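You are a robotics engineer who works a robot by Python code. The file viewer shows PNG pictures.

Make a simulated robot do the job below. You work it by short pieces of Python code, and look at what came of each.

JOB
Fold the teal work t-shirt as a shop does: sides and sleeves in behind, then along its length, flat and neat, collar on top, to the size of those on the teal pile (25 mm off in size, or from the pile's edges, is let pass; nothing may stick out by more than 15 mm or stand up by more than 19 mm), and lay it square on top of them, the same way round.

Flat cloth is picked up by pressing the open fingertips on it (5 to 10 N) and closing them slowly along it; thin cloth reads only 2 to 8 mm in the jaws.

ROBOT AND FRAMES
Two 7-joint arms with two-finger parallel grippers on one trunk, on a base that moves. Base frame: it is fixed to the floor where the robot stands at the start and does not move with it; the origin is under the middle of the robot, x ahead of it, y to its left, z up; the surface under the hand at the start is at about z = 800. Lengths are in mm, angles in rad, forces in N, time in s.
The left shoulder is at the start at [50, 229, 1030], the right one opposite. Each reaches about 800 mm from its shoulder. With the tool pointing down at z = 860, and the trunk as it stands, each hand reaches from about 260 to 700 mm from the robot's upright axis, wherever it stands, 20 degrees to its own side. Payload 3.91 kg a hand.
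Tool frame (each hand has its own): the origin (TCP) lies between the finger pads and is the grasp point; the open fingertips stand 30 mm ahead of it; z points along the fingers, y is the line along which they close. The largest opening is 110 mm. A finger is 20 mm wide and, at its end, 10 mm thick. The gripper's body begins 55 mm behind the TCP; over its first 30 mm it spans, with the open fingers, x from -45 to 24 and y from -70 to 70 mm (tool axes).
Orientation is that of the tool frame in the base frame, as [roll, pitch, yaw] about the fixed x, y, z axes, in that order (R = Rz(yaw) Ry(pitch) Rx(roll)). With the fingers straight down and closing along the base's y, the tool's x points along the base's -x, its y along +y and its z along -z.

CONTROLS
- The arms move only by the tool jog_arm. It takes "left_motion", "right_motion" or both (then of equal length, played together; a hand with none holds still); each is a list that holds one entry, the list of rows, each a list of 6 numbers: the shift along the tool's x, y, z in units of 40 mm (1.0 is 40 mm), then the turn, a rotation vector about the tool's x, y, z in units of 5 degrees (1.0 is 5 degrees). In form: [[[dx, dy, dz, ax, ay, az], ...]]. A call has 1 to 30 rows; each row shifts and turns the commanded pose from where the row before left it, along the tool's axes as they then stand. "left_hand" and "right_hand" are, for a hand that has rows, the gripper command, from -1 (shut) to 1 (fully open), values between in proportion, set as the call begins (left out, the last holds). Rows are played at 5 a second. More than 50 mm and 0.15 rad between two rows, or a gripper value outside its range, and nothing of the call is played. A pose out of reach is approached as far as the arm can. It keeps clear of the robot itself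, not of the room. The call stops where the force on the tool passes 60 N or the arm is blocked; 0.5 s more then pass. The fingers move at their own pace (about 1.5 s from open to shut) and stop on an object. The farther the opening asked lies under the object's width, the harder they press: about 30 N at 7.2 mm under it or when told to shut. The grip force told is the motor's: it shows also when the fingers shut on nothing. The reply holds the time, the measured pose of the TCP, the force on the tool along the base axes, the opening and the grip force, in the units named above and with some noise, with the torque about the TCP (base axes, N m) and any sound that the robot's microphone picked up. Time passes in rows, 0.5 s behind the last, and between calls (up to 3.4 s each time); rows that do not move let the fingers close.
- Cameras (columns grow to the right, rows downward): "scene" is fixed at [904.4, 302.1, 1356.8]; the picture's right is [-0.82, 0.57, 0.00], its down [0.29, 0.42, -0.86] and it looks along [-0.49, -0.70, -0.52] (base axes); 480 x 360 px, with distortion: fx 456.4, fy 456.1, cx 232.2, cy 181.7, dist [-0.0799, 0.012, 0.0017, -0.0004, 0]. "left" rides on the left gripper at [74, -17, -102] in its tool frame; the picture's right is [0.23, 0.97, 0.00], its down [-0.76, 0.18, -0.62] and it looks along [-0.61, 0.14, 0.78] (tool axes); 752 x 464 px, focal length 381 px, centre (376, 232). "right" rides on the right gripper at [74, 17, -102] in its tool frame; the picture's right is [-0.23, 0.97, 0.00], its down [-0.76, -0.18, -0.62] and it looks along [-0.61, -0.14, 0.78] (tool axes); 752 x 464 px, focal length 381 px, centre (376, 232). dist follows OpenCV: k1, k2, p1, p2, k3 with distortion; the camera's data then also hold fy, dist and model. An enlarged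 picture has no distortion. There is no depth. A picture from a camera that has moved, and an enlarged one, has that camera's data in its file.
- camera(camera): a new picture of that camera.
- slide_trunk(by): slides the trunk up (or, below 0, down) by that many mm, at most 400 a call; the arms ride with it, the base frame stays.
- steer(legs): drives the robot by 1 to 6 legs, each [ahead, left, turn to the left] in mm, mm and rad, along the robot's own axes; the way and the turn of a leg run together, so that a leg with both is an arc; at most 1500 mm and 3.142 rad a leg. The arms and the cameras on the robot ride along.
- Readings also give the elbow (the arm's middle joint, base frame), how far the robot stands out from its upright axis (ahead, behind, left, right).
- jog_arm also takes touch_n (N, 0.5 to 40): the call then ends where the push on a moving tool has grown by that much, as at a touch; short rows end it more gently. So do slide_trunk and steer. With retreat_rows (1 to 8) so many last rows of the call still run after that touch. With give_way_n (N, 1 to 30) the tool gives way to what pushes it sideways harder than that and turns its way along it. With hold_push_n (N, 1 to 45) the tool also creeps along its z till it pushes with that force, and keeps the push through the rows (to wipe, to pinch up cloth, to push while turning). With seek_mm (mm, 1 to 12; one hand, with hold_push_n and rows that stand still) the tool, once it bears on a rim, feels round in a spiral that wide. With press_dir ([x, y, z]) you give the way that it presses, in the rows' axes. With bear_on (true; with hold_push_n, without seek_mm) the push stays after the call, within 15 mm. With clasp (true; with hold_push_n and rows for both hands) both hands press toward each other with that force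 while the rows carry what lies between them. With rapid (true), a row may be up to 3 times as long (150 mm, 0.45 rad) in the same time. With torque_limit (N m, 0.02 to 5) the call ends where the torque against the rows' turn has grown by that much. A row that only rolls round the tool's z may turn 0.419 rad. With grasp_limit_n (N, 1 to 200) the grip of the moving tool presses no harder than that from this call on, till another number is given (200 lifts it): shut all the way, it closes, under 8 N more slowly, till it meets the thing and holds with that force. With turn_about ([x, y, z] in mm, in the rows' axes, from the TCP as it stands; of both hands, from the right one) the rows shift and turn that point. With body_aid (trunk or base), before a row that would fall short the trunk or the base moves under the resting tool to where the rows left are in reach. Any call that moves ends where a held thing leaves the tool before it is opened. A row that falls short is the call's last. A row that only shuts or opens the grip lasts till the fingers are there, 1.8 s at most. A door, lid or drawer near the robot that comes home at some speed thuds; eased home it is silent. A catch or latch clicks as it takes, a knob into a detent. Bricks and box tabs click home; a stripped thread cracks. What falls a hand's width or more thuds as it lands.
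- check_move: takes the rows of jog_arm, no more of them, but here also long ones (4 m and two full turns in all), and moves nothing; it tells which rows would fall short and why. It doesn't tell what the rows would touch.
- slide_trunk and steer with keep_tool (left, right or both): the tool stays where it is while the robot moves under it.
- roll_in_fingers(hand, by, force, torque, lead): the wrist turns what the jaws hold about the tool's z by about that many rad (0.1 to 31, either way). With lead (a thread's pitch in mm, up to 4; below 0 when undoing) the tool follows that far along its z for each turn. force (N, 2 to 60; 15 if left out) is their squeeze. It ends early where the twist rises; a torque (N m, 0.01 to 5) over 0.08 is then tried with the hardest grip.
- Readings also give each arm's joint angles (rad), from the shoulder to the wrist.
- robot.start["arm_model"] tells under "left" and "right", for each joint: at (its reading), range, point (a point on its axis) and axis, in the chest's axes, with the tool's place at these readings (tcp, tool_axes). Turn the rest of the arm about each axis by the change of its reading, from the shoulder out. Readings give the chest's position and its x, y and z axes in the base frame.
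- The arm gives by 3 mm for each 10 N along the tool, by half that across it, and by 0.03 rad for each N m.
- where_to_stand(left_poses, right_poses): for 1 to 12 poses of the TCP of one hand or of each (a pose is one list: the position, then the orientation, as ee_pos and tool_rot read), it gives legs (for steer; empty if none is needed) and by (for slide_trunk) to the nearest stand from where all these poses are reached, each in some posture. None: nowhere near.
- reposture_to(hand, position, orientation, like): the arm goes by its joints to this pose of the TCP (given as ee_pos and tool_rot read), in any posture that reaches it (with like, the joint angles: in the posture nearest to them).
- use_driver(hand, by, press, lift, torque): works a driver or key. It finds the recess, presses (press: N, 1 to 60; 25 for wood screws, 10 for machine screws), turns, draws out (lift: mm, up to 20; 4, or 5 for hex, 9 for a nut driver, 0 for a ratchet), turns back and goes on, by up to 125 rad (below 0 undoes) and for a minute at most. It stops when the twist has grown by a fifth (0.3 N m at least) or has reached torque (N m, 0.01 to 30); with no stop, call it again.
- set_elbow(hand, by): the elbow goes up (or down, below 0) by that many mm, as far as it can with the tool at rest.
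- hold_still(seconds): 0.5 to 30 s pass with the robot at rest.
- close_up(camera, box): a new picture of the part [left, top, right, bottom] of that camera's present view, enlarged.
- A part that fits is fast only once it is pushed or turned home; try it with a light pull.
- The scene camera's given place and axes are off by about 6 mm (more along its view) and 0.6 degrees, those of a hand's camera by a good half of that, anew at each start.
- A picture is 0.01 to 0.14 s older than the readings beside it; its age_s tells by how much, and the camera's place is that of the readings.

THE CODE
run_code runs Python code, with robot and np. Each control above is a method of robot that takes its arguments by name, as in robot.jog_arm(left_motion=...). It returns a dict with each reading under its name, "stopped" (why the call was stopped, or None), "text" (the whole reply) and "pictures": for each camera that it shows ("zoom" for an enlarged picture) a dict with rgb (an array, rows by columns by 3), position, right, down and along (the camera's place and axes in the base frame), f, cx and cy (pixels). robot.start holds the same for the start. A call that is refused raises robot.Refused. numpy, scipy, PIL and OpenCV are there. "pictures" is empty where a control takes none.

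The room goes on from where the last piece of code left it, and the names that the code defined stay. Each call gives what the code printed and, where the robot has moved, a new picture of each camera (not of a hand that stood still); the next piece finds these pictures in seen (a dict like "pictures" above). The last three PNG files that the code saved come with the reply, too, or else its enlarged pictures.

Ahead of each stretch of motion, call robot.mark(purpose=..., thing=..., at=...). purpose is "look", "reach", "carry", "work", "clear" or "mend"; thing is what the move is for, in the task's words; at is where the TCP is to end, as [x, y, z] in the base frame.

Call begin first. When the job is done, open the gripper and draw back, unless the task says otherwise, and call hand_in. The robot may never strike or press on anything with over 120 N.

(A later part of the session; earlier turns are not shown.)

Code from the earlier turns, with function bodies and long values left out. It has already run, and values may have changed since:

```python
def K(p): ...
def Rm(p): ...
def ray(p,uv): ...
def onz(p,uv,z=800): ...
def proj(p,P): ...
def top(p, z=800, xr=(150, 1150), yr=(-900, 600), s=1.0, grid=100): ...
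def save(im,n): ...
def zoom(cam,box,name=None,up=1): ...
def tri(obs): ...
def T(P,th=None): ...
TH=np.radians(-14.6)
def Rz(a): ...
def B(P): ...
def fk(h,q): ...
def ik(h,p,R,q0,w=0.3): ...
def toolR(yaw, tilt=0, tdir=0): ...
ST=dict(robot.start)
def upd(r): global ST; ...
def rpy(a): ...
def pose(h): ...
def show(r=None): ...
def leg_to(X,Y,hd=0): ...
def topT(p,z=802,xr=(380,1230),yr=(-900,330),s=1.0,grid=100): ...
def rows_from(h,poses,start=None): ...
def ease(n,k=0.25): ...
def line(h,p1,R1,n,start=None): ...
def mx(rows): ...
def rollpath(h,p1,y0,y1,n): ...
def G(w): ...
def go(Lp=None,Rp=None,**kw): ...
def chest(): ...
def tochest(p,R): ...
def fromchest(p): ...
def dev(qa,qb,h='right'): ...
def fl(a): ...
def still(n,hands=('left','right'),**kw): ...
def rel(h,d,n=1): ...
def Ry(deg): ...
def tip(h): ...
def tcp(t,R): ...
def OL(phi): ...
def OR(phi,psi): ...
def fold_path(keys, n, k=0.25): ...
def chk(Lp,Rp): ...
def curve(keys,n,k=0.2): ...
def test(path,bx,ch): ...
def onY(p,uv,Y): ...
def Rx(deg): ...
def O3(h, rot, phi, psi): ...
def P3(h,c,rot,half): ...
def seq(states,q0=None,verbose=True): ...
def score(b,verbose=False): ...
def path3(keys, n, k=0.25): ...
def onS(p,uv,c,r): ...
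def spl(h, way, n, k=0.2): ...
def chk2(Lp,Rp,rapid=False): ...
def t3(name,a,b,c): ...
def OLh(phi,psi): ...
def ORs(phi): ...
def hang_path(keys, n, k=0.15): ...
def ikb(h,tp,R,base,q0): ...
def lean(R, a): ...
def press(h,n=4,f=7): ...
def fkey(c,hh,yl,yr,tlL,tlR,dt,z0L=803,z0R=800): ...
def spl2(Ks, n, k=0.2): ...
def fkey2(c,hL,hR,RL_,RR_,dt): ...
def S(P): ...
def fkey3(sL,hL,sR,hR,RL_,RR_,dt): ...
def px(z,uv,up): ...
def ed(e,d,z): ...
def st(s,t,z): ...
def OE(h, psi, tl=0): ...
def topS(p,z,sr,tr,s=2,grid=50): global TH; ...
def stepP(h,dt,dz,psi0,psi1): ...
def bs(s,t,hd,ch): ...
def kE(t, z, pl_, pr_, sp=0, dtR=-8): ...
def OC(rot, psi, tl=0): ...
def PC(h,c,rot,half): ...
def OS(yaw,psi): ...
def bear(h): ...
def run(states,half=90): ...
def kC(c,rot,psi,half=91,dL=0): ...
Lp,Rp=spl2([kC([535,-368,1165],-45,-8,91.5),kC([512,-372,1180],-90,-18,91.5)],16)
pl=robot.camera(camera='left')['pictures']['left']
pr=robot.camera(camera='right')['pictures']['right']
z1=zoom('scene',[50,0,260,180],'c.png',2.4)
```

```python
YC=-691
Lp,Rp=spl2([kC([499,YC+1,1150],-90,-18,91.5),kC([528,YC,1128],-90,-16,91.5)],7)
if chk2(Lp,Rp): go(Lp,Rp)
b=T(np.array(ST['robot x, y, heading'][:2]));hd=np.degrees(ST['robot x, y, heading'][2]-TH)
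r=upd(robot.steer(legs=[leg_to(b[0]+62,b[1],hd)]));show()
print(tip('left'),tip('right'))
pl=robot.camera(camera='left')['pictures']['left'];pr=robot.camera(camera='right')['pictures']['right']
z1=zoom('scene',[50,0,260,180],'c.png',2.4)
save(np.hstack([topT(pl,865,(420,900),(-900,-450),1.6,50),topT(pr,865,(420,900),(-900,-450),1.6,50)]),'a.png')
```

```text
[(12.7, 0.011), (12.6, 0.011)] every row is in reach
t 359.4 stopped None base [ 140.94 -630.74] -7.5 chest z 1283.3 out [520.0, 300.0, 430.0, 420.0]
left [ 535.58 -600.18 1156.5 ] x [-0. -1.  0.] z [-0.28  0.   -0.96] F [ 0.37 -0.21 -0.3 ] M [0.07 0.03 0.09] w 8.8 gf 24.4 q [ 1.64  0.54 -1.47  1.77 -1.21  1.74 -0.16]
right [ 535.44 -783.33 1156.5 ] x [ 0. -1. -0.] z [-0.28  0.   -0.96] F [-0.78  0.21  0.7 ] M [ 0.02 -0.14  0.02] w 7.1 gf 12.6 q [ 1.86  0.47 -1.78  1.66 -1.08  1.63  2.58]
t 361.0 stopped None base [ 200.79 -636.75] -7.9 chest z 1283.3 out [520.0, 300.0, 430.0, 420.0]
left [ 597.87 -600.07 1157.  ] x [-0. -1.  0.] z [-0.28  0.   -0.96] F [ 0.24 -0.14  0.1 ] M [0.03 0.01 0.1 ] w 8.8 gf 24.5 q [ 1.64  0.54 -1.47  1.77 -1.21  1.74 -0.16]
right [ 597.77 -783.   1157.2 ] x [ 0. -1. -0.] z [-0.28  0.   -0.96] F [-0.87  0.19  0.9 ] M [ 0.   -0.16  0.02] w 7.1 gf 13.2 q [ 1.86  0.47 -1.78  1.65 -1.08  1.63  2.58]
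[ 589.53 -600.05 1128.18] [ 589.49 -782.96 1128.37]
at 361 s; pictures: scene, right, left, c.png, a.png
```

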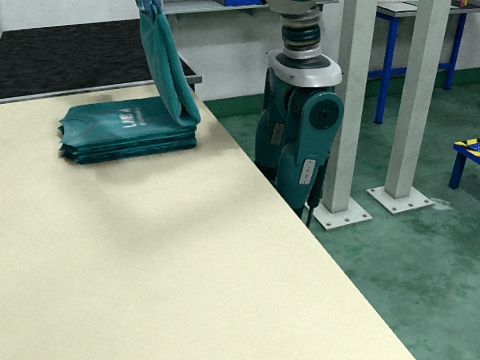

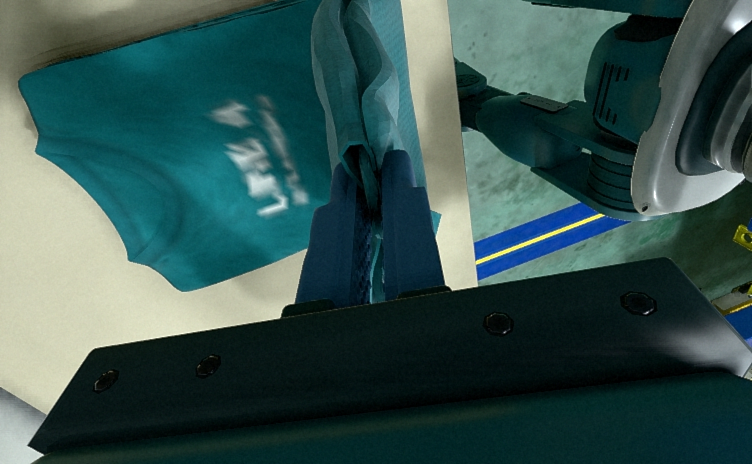

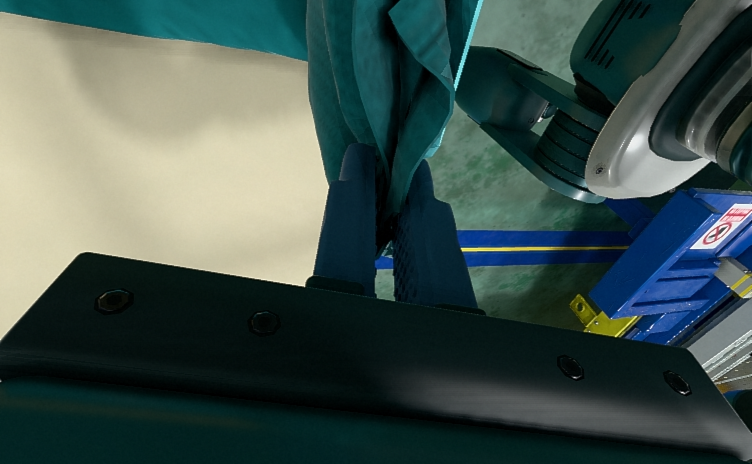

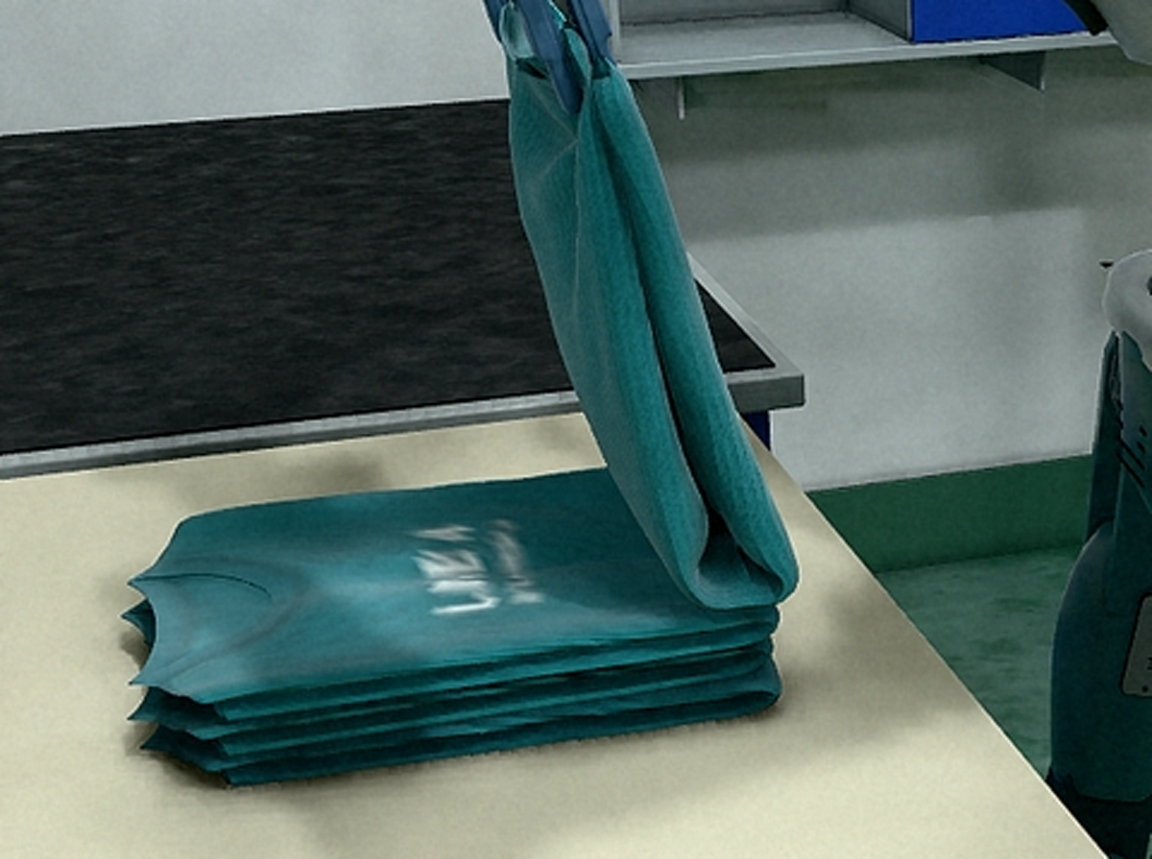

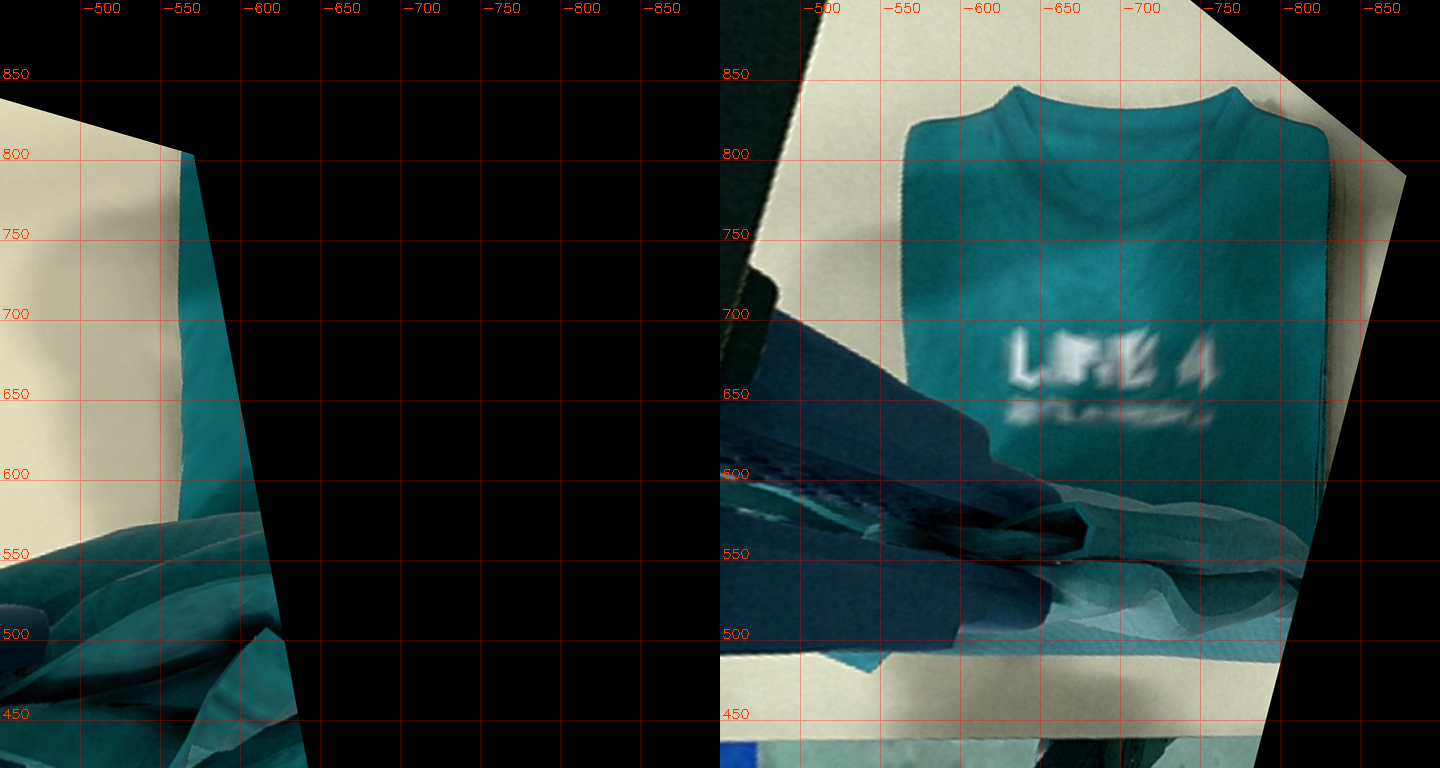

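```python
YC=-693
Lp,Rp=spl2([kC([617,YC,1086],-90,-14,91.5),kC([674,YC,1012],-90,-10,91.5),kC([735,YC,944],-90,-6,91.5),kC([762,YC,912],-90,-3,91.5)],15)
if chk2(Lp,Rp): go(Lp,Rp)
pl=robot.camera(camera='left')['pictures']['left'];pr=robot.camera(camera='right')['pictures']['right']
z1=zoom('scene',[50,50,220,180],'c.png',2.4)
save(np.hstack([topT(pl,880,(420,900),(-900,-450),1.6,50),topT(pr,880,(420,900),(-900,-450),1.6,50)]),'a.png')
```

```text
[(21.3, 0.026), (21.3, 0.026)] every row is in reach
t 365.8 stopped None base [ 200.98 -636.7 ] -7.9 chest z 1283.3 out [640.0, 300.0, 360.0, 310.0]
left [ 763.66 -601.84  941.7 ] x [ 0. -1. -0.] z [-0.05 -0.   -1.  ] F [ 0.37 -0.21  0.5 ] M [0.05 0.13 0.04] w 8.8 gf 24.7 q [ 1.33  0.3  -1.66  1.05 -1.66  1.35 -0.67]
right [ 762.89 -784.53  941.6 ] x [ 0. -1.  0.] z [-0.05 -0.   -1.  ] F [-0.85  0.09  1.2 ] M [-0.02 -0.08  0.  ] w 7.0 gf 12.2 q [ 1.42  0.08 -1.9   0.77 -1.4   1.27  2.12]
at 366 s; pictures: scene, right, left, c.png, a.png
```

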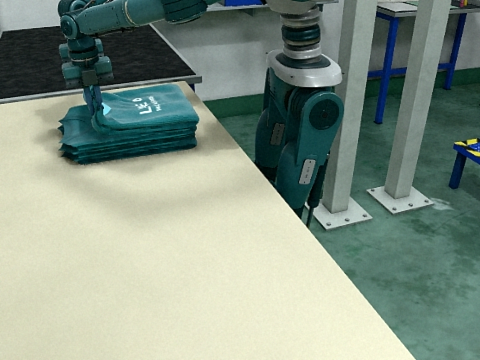

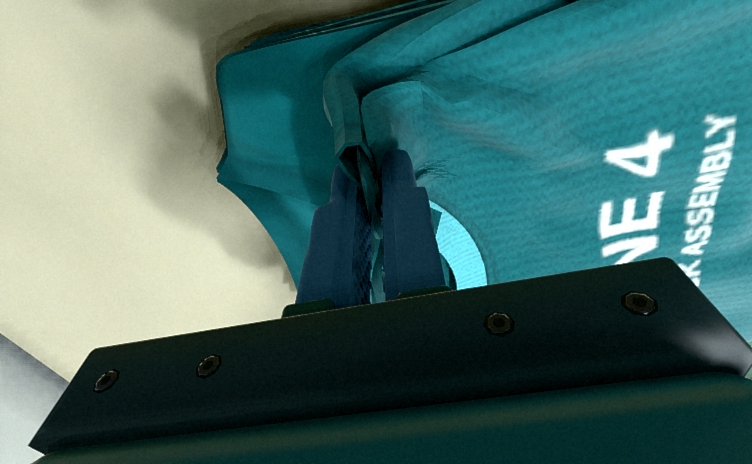

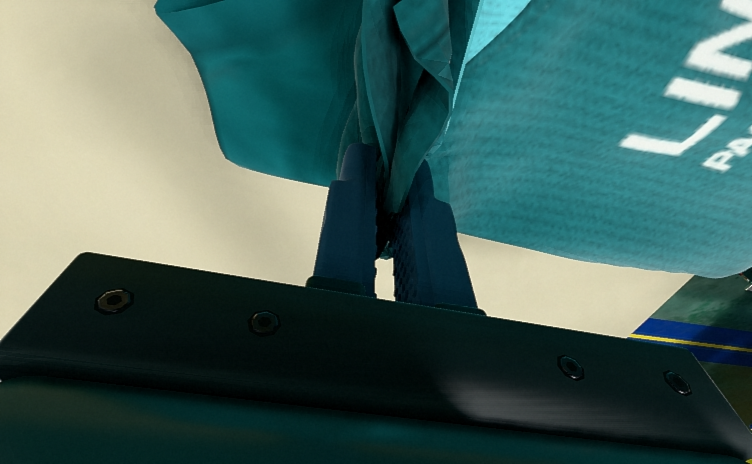

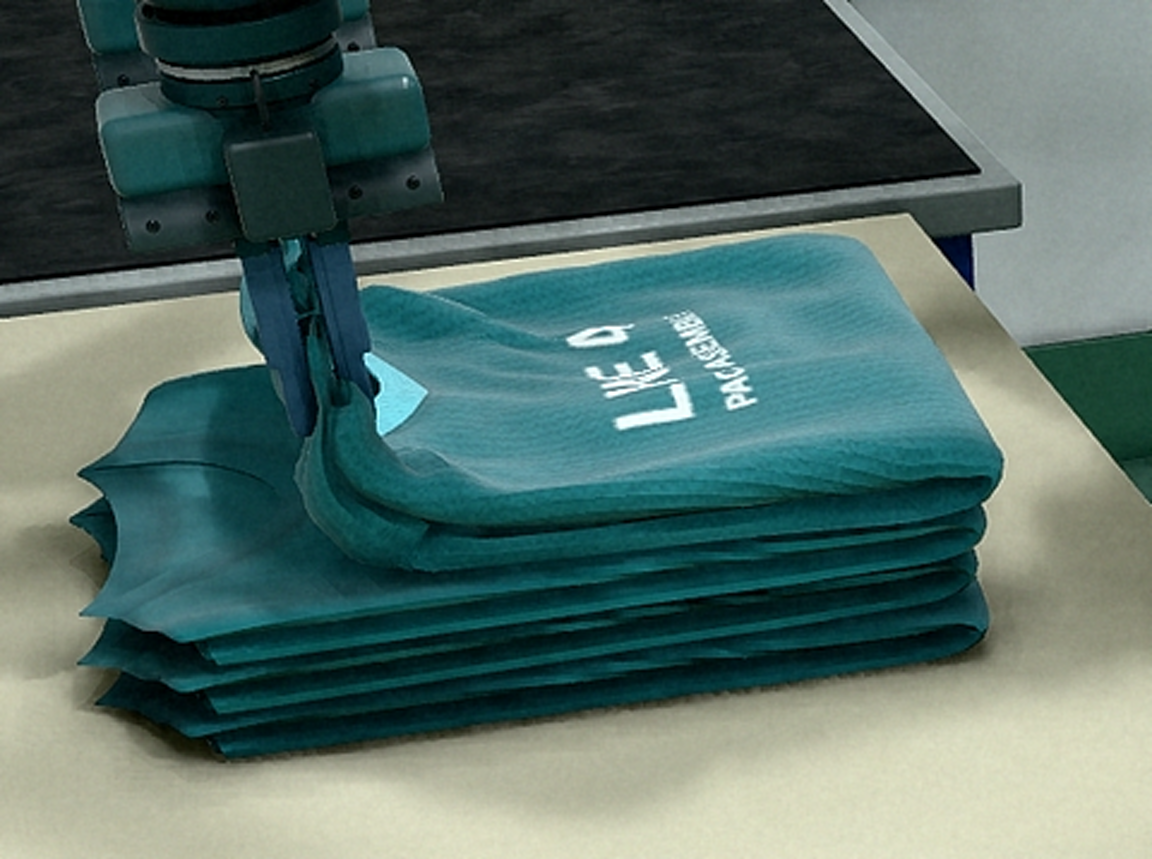

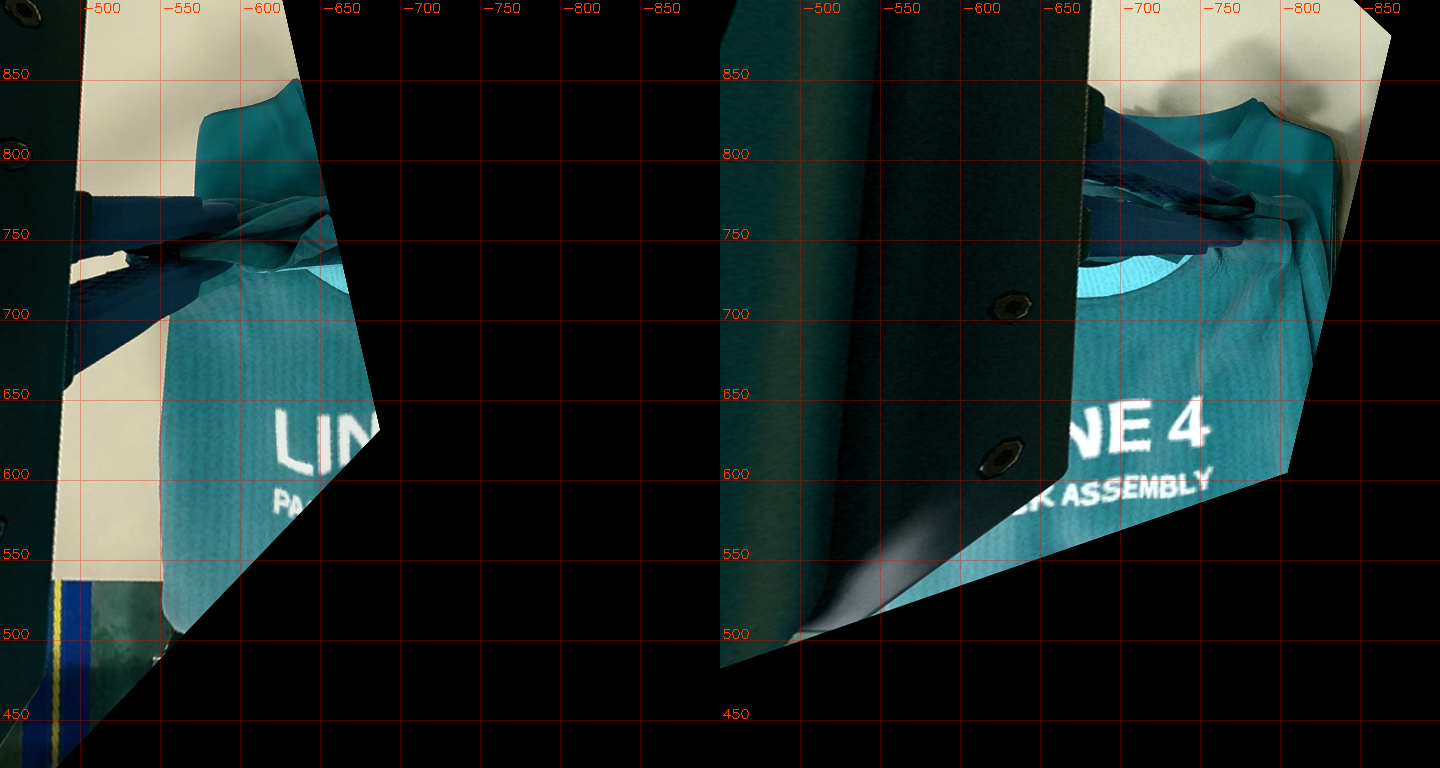

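```python
Lp,Rp=spl2([kC([779,YC,898],-90,0,91),kC([789,YC,884],-90,0,90.5)],5)
chk2(Lp,Rp)
qL=np.array(ST['left_joint angles']);qR=np.array(ST['right_joint angles'])
for ch in (1283,1250,1170):
    b=(201,-636.7,-7.9,ch)
    run([(b,[789,YC,884],-90,0),(b,[812,YC,886],-90,8),(b,[850,YC,905],-90,20)],91)
```

```text
[(9.8, 0.021), (9.8, 0.021)] every row is in reach
l [ 201. -637.   -8. 1283.] [ 789 -693  884] -90 0 [ 1.29  0.23 -1.67  0.88 -1.69  1.27 -0.75] 0.0 [ 580. -406. 1195.]
r [ 201. -637.   -8. 1283.] [ 789 -693  884] -90 0 [ 1.33 -0.07 -1.89  0.45 -1.4   1.22  1.96] 0.0 [ 519. -872. 1203.]
l [ 201. -637.   -8. 1283.] [ 812 -693  886] -90 8 [ 1.3   0.25 -1.7   0.94 -1.79  1.17 -0.67] 0.0 [ 580. -399. 1198.]
r [ 201. -637.   -8. 1283.] [ 812 -693  886] -90 8 [ 1.35 -0.01 -1.92  0.57 -1.46  1.08  2.05] 0.0 [ 520. -889. 1209.]
l [ 201. -637.   -8. 1283.] [ 850 -693  905] -90 20 [ 1.33  0.28 -1.74  1.01 -1.96  1.05 -0.54] 0.0 [ 582. -392. 1207.]
r [ 201. -637.   -8. 1283.] [ 850 -693  905] -90 20 [ 1.4   0.03 -1.96  0.69 -1.59  0.89  2.19] 0.0 [ 522. -904. 1221.]
l [ 201. -637.   -8. 1250.] [ 789 -693  884] -90 0 [ 1.34  0.27 -1.66  0.96 -1.67  1.33 -0.71] 0.0 [ 584. -396. 1179.]
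r [ 201. -637.   -8. 1250.] [ 789 -693  884] -90 0 [ 1.41 -0.   -1.89  0.6  -1.4   1.26  2.03] 0.0 [ 524. -893. 1193.]
l [ 201. -637.   -8. 1250.] [ 812 -693  886] -90 8 [ 1.35  0.29 -1.68  1.02 -1.78  1.23 -0.65] 0.0 [ 584. -389. 1182.]
r [ 201. -637.   -8. 1250.] [ 812 -693  886] -90 8 [ 1.43  0.04 -1.91  0.69 -1.47  1.12  2.11] 0.0 [ 523. -906. 1198.]
l [ 201. -637.   -8. 1250.] [ 850 -693  905] -90 20 [ 1.38  0.31 -1.72  1.08 -1.95  1.11 -0.53] 0.0 [ 585. -383. 1191.]
r [ 201. -637.   -8. 1250.] [ 850 -693  905] -90 20 [ 1.46  0.07 -1.95  0.78 -1.59  0.94  2.23] 0.0 [ 524. -917. 1210.]
l [ 201. -637.   -8. 1170.] [ 789 -693  884] -90 0 [ 1.47  0.32 -1.61  1.08 -1.62  1.46 -0.67] 0.0 [ 589. -380. 1138.]
r [ 201. -637.   -8. 1170.] [ 789 -693  884] -90 0 [ 1.56  0.08 -1.86  0.77 -1.37  1.37  2.11] 0.0 [ 526. -918. 1161.]
l [ 201. -637.   -8. 1170.] [ 812 -693  886] -90 8 [ 1.48  0.34 -1.64  1.13 -1.72  1.37 -0.62] 0.0 [ 588. -374. 1141.]
r [ 201. -637.   -8. 1170.] [ 812 -693  886] -90 8 [ 1.58  0.11 -1.87  0.84 -1.44  1.23  2.17] 0.0 [ 524. -927. 1166.]
l [ 201. -637.   -8. 1170.] [ 850 -693  905] -90 20 [ 1.51  0.36 -1.66  1.18 -1.88  1.25 -0.54] 0.0 [ 588. -369. 1150.]
r [ 201. -637.   -8. 1170.] [ 850 -693  905] -90 20 [ 1.61  0.13 -1.9   0.91 -1.56  1.06  2.26] 0.0 [ 523. -935. 1175.]
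at 366 s; pictures: scene
```

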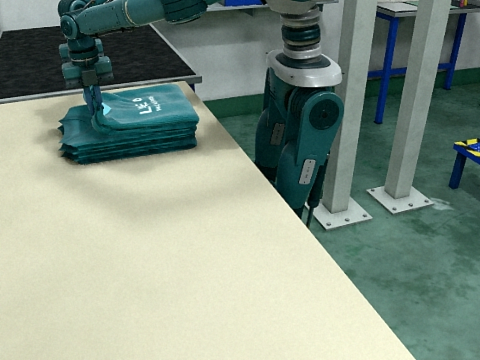

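```python
Lp,Rp=spl2([kC([777,YC,896],-90,0,91),kC([788,YC,877],-90,0,90.5)],6)
if chk2(Lp,Rp): go(Lp,Rp)
pl=robot.camera(camera='left')['pictures']['left'];pr=robot.camera(camera='right')['pictures']['right']
z1=zoom('scene',[50,50,220,180],'c.png',2.4)
save(np.hstack([topT(pl,880,(420,900),(-900,-450),1.6,50),topT(pr,880,(420,900),(-900,-450),1.6,50)]),'a.png')
```

```text
[(9.5, 0.019), (9.5, 0.02)] every row is in reach
t 368.2 stopped None base [ 201.08 -636.67] -7.9 chest z 1283.3 out [660.0, 300.0, 340.0, 300.0]
left [ 787.63 -602.21  908.1 ] x [-0. -1.  0.] z [-0. -0. -1.] F [-0.29  0.34  3.2 ] M [-0.    0.17  0.02] w 9.0 gf 25.0 q [ 1.27  0.21 -1.67  0.86 -1.69  1.26 -0.76]
right [ 789.27 -783.86  907.4 ] x [ 0. -1. -0.] z [ 0.  0. -1.] F [-1.05  0.45  1.8 ] M [-0.03 -0.02  0.01] w 7.1 gf 12.6 q [ 1.31 -0.08 -1.89  0.41 -1.4   1.22  1.93]
at 368 s; pictures: scene, right, left, c.png, a.png
```

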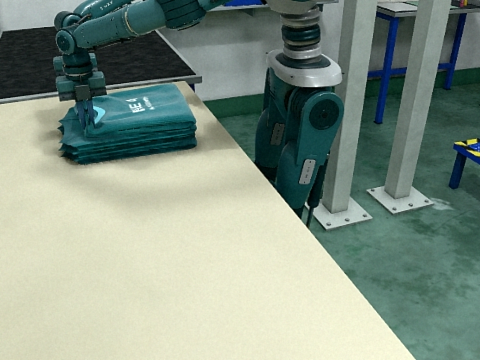

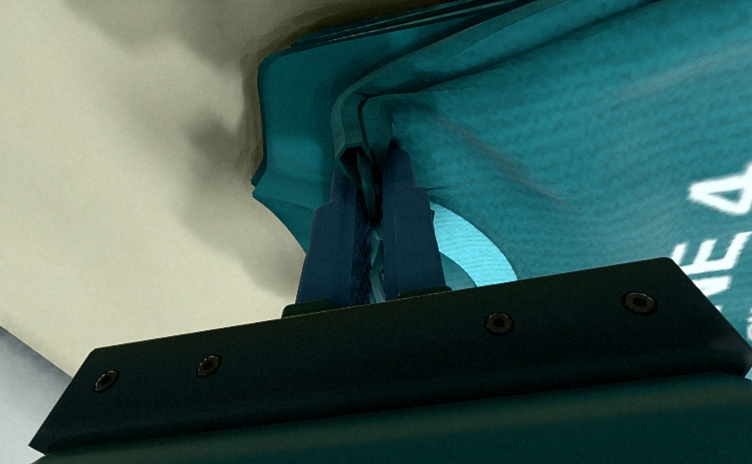

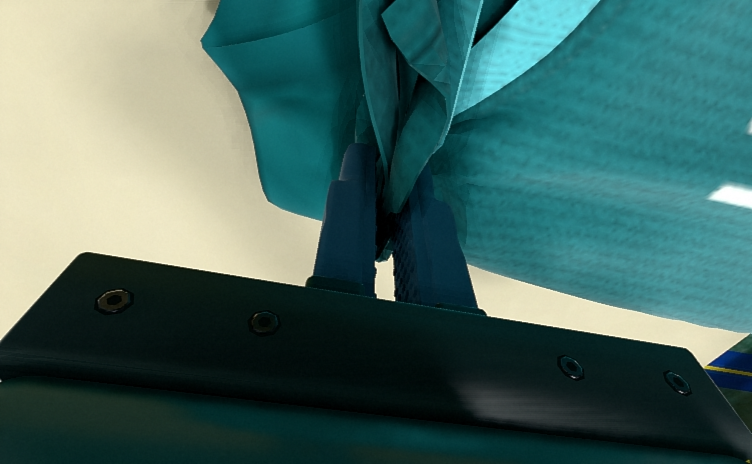

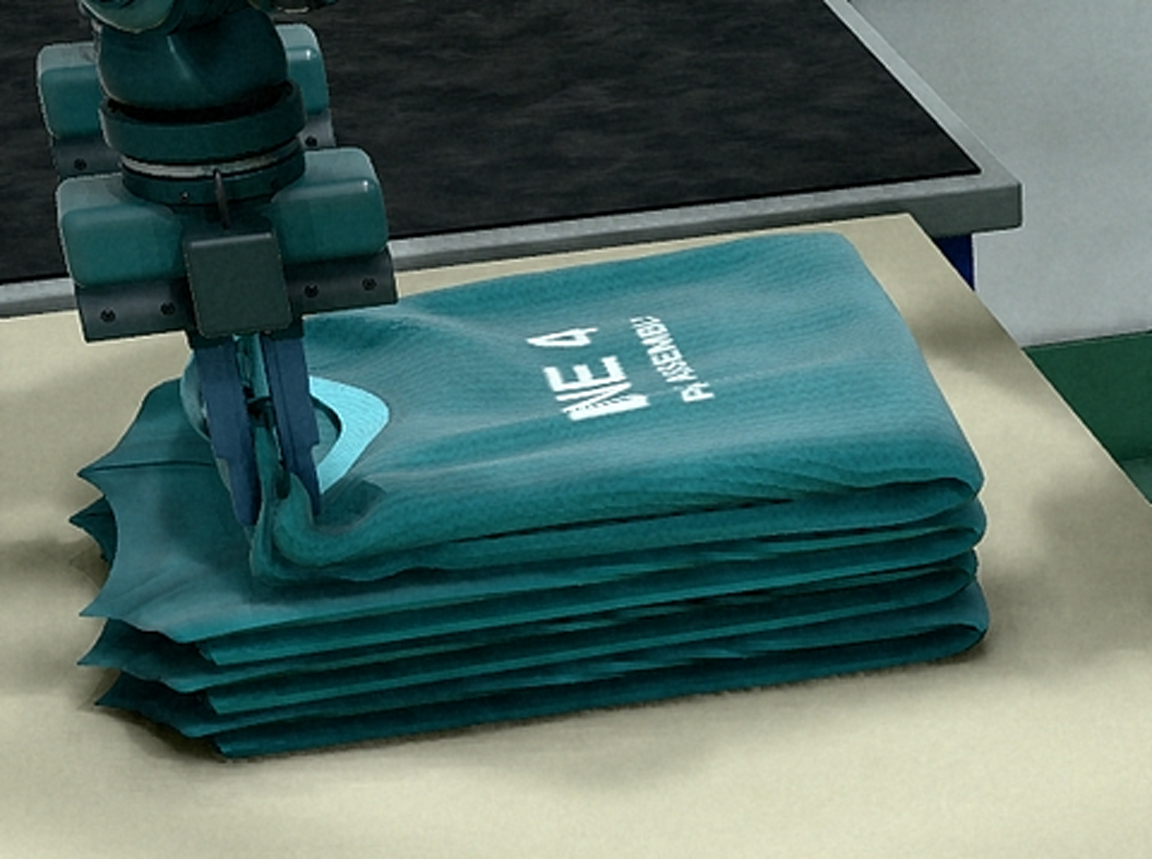

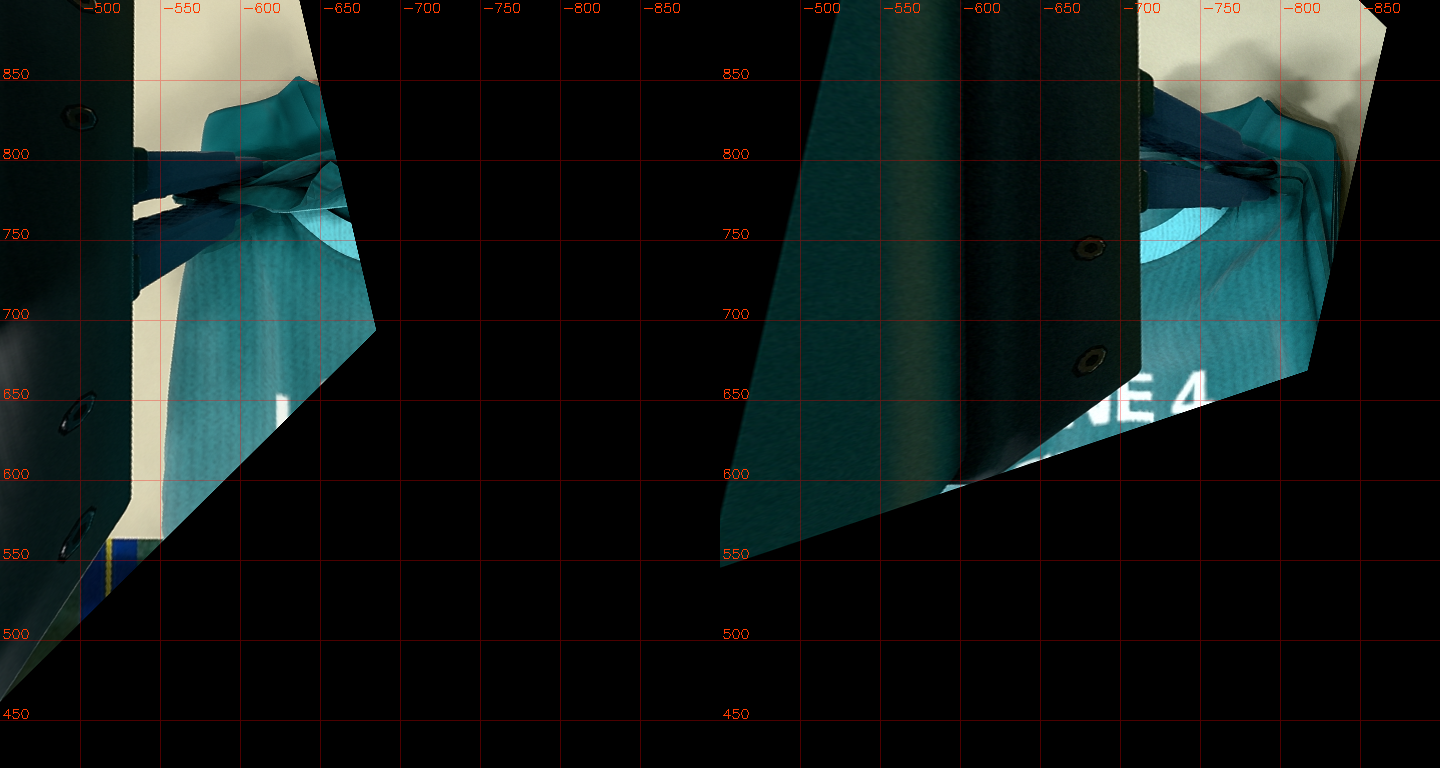

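```python
robot.mark(purpose='clear',thing='folded teal t-shirt on the teal pile',at=fl(B([845,YC,950])))
Lp,Rp=spl2([kC([802,YC,882],-90,5,90.5)],3)
Lp=[pose('left')]*2+Lp;Rp=[pose('right')]*2+Rp
if chk2(Lp,Rp): go(Lp,Rp,left_hand=G(46),right_hand=G(46))
Lp,Rp=spl2([kC([826,YC,893],-90,12,90.5),kC([850,YC,908],-90,20,90.5),kC([858,YC,935],-90,22,90.5)],8)
if chk2(Lp,Rp): go(Lp,Rp)
pl=robot.camera(camera='left')['pictures']['left'];pr=robot.camera(camera='right')['pictures']['right']
z1=zoom('scene',[50,50,220,180],'c.png',2.4)
save(np.hstack([topT(pl,880,(420,900),(-900,-450),1.6,50),topT(pr,880,(420,900),(-900,-450),1.6,50)]),'a.png')
```

```text
[(4.2, 0.03), (3.7, 0.029)] every row is in reach
t 370.6 stopped None base [ 201.08 -636.67] -7.9 chest z 1283.3 out [670.0, 300.0, 340.0, 300.0]
left [ 800.47 -602.69  911.5 ] x [-0. -1. -0.] z [ 0.09  0.   -1.  ] F [0.27 0.17 0.6 ] M [0.04 0.03 0.  ] w 46.1 gf 0.0 q [ 1.29  0.23 -1.69  0.91 -1.76  1.2  -0.7 ]
right [ 799.77 -783.3   911.9 ] x [-0. -1. -0.] z [ 0.09  0.   -1.  ] F [-0.73  0.02  0.8 ] M [-0.04 -0.08  0.  ] w 46.1 gf 0.1 q [ 1.34 -0.02 -1.91  0.55 -1.45  1.12  2.03]
[(15.5, 0.051), (15.5, 0.051)] every row is in reach
t 372.8 stopped None base [ 201.08 -636.67] -7.9 chest z 1283.3 out [700.0, 300.0, 370.0, 310.0]
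left [ 846.57 -601.94  962.6 ] x [-0. -1.  0.] z [ 0.38 -0.   -0.93] F [0.46 0.22 0.1 ] M [ 0.02  0.04 -0.02] w 46.1 gf 0.0 q [ 1.38  0.29 -1.74  1.06 -1.97  1.07 -0.52]
right [ 846.08 -783.74  962.8 ] x [ 0. -1.  0.] z [ 0.37 -0.   -0.93] F [-0.66  0.14  1.1 ] M [-0.05 -0.01 -0.01] w 46.1 gf 0.1 q [ 1.46  0.07 -1.96  0.77 -1.61  0.9   2.24]
at 373 s; pictures: scene, right, left, c.png, a.png
```

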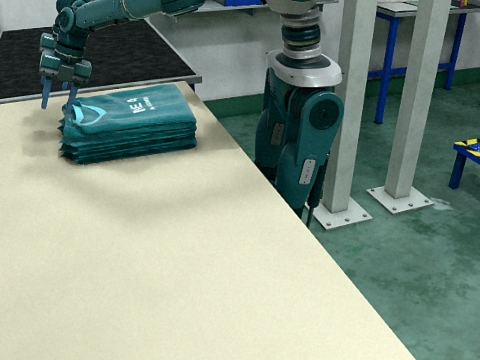

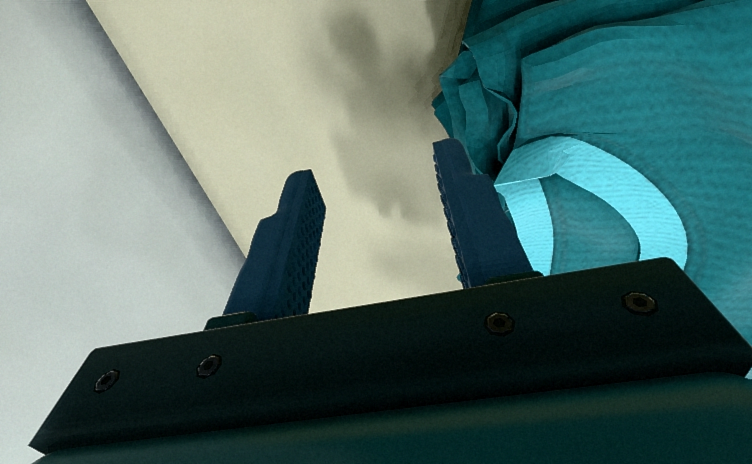

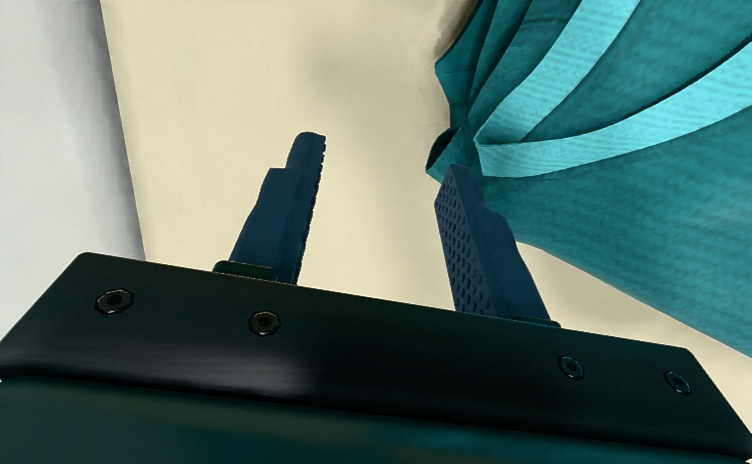

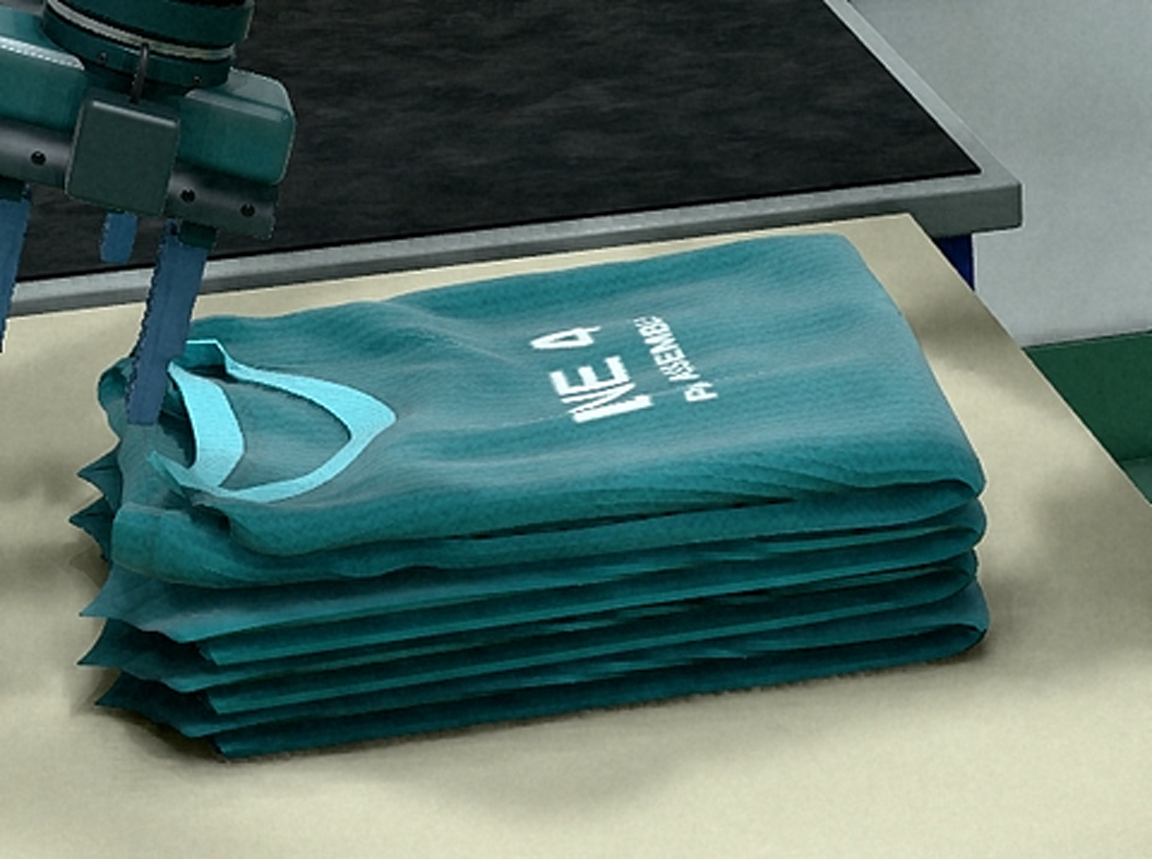

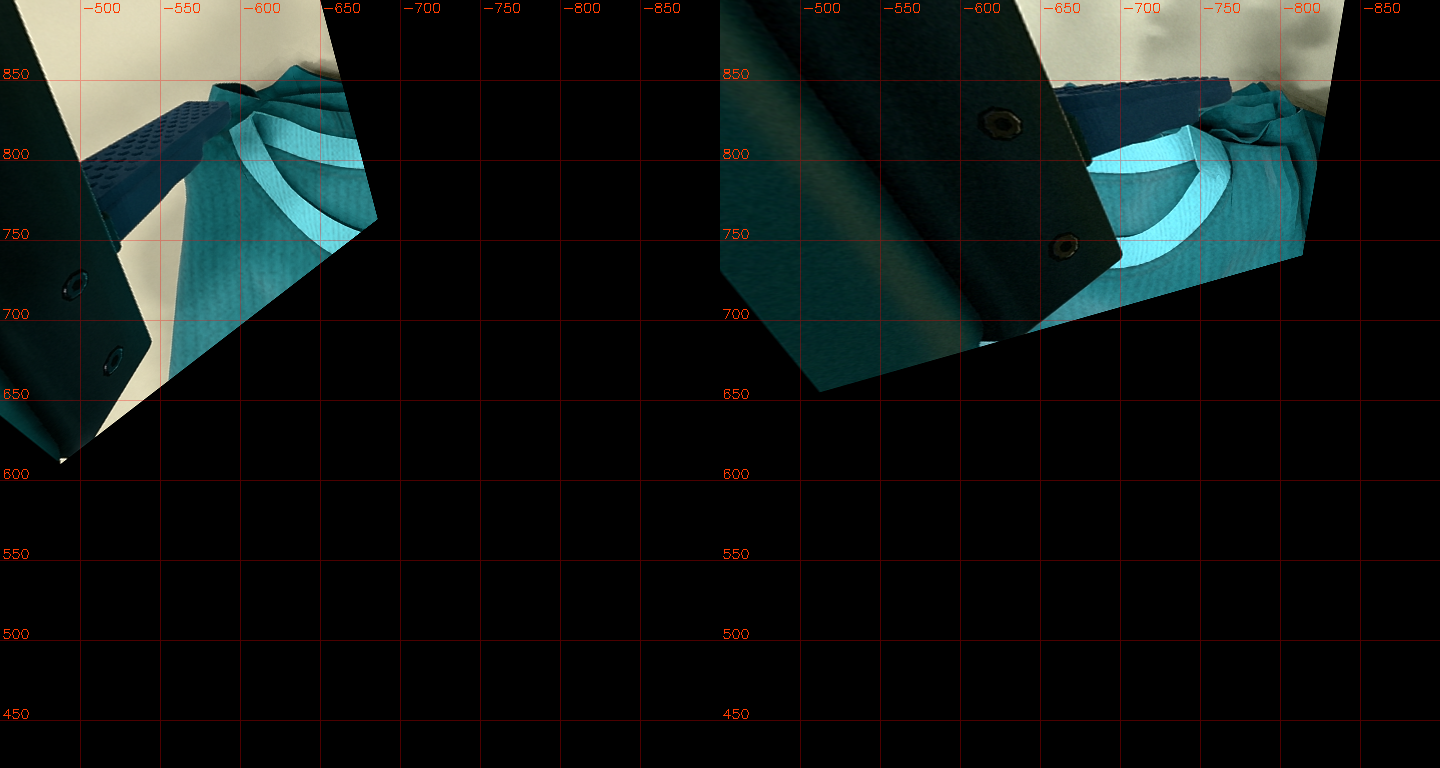

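```python
show()
zc=zoom('scene',[52,85,132,145],'c.png',2.4)
zr=zoom('right',[410,0,752,290],'b.png',1.5)
zl=zoom('left',[400,0,752,290],'a.png',1.5)
for n,a,cam,b in [('left neck tip',(150,455),pl,(474,141)),('right neck tip',(167,362),pr,(495,184)),('scoop',(398,418),pr,(688,245))]:
    x,e=tri([(z1,np.array(a)/2.4),(cam,b)]);print(n,T(x),e)
```

```text
t 372.8 stopped None base [ 201.08 -636.67] -7.9 chest z 1283.3 out [700.0, 300.0, 370.0, 310.0]
left [ 846.57 -601.94  962.6 ] x [-0. -1.  0.] z [ 0.38 -0.   -0.93] F [0.46 0.22 0.1 ] M [ 0.02  0.04 -0.02] w 46.1 gf 0.0 q [ 1.38  0.29 -1.74  1.06 -1.97  1.07 -0.52]
right [ 846.08 -783.74  962.8 ] x [ 0. -1.  0.] z [ 0.37 -0.   -0.93] F [-0.66  0.14  1.1 ] M [-0.05 -0.01 -0.01] w 46.1 gf 0.1 q [ 1.46  0.07 -1.96  0.77 -1.61  0.9   2.24]
left neck tip [ 825.94 -617.19  905.97] [3.1, 3.1]
right neck tip [ 815.25 -752.04  893.62] [3.7, 3.7]
scoop [ 727.36 -702.99  872.82] [4.1, 4.1]
at 373 s; pictures: c.png, b.png, a.png
```

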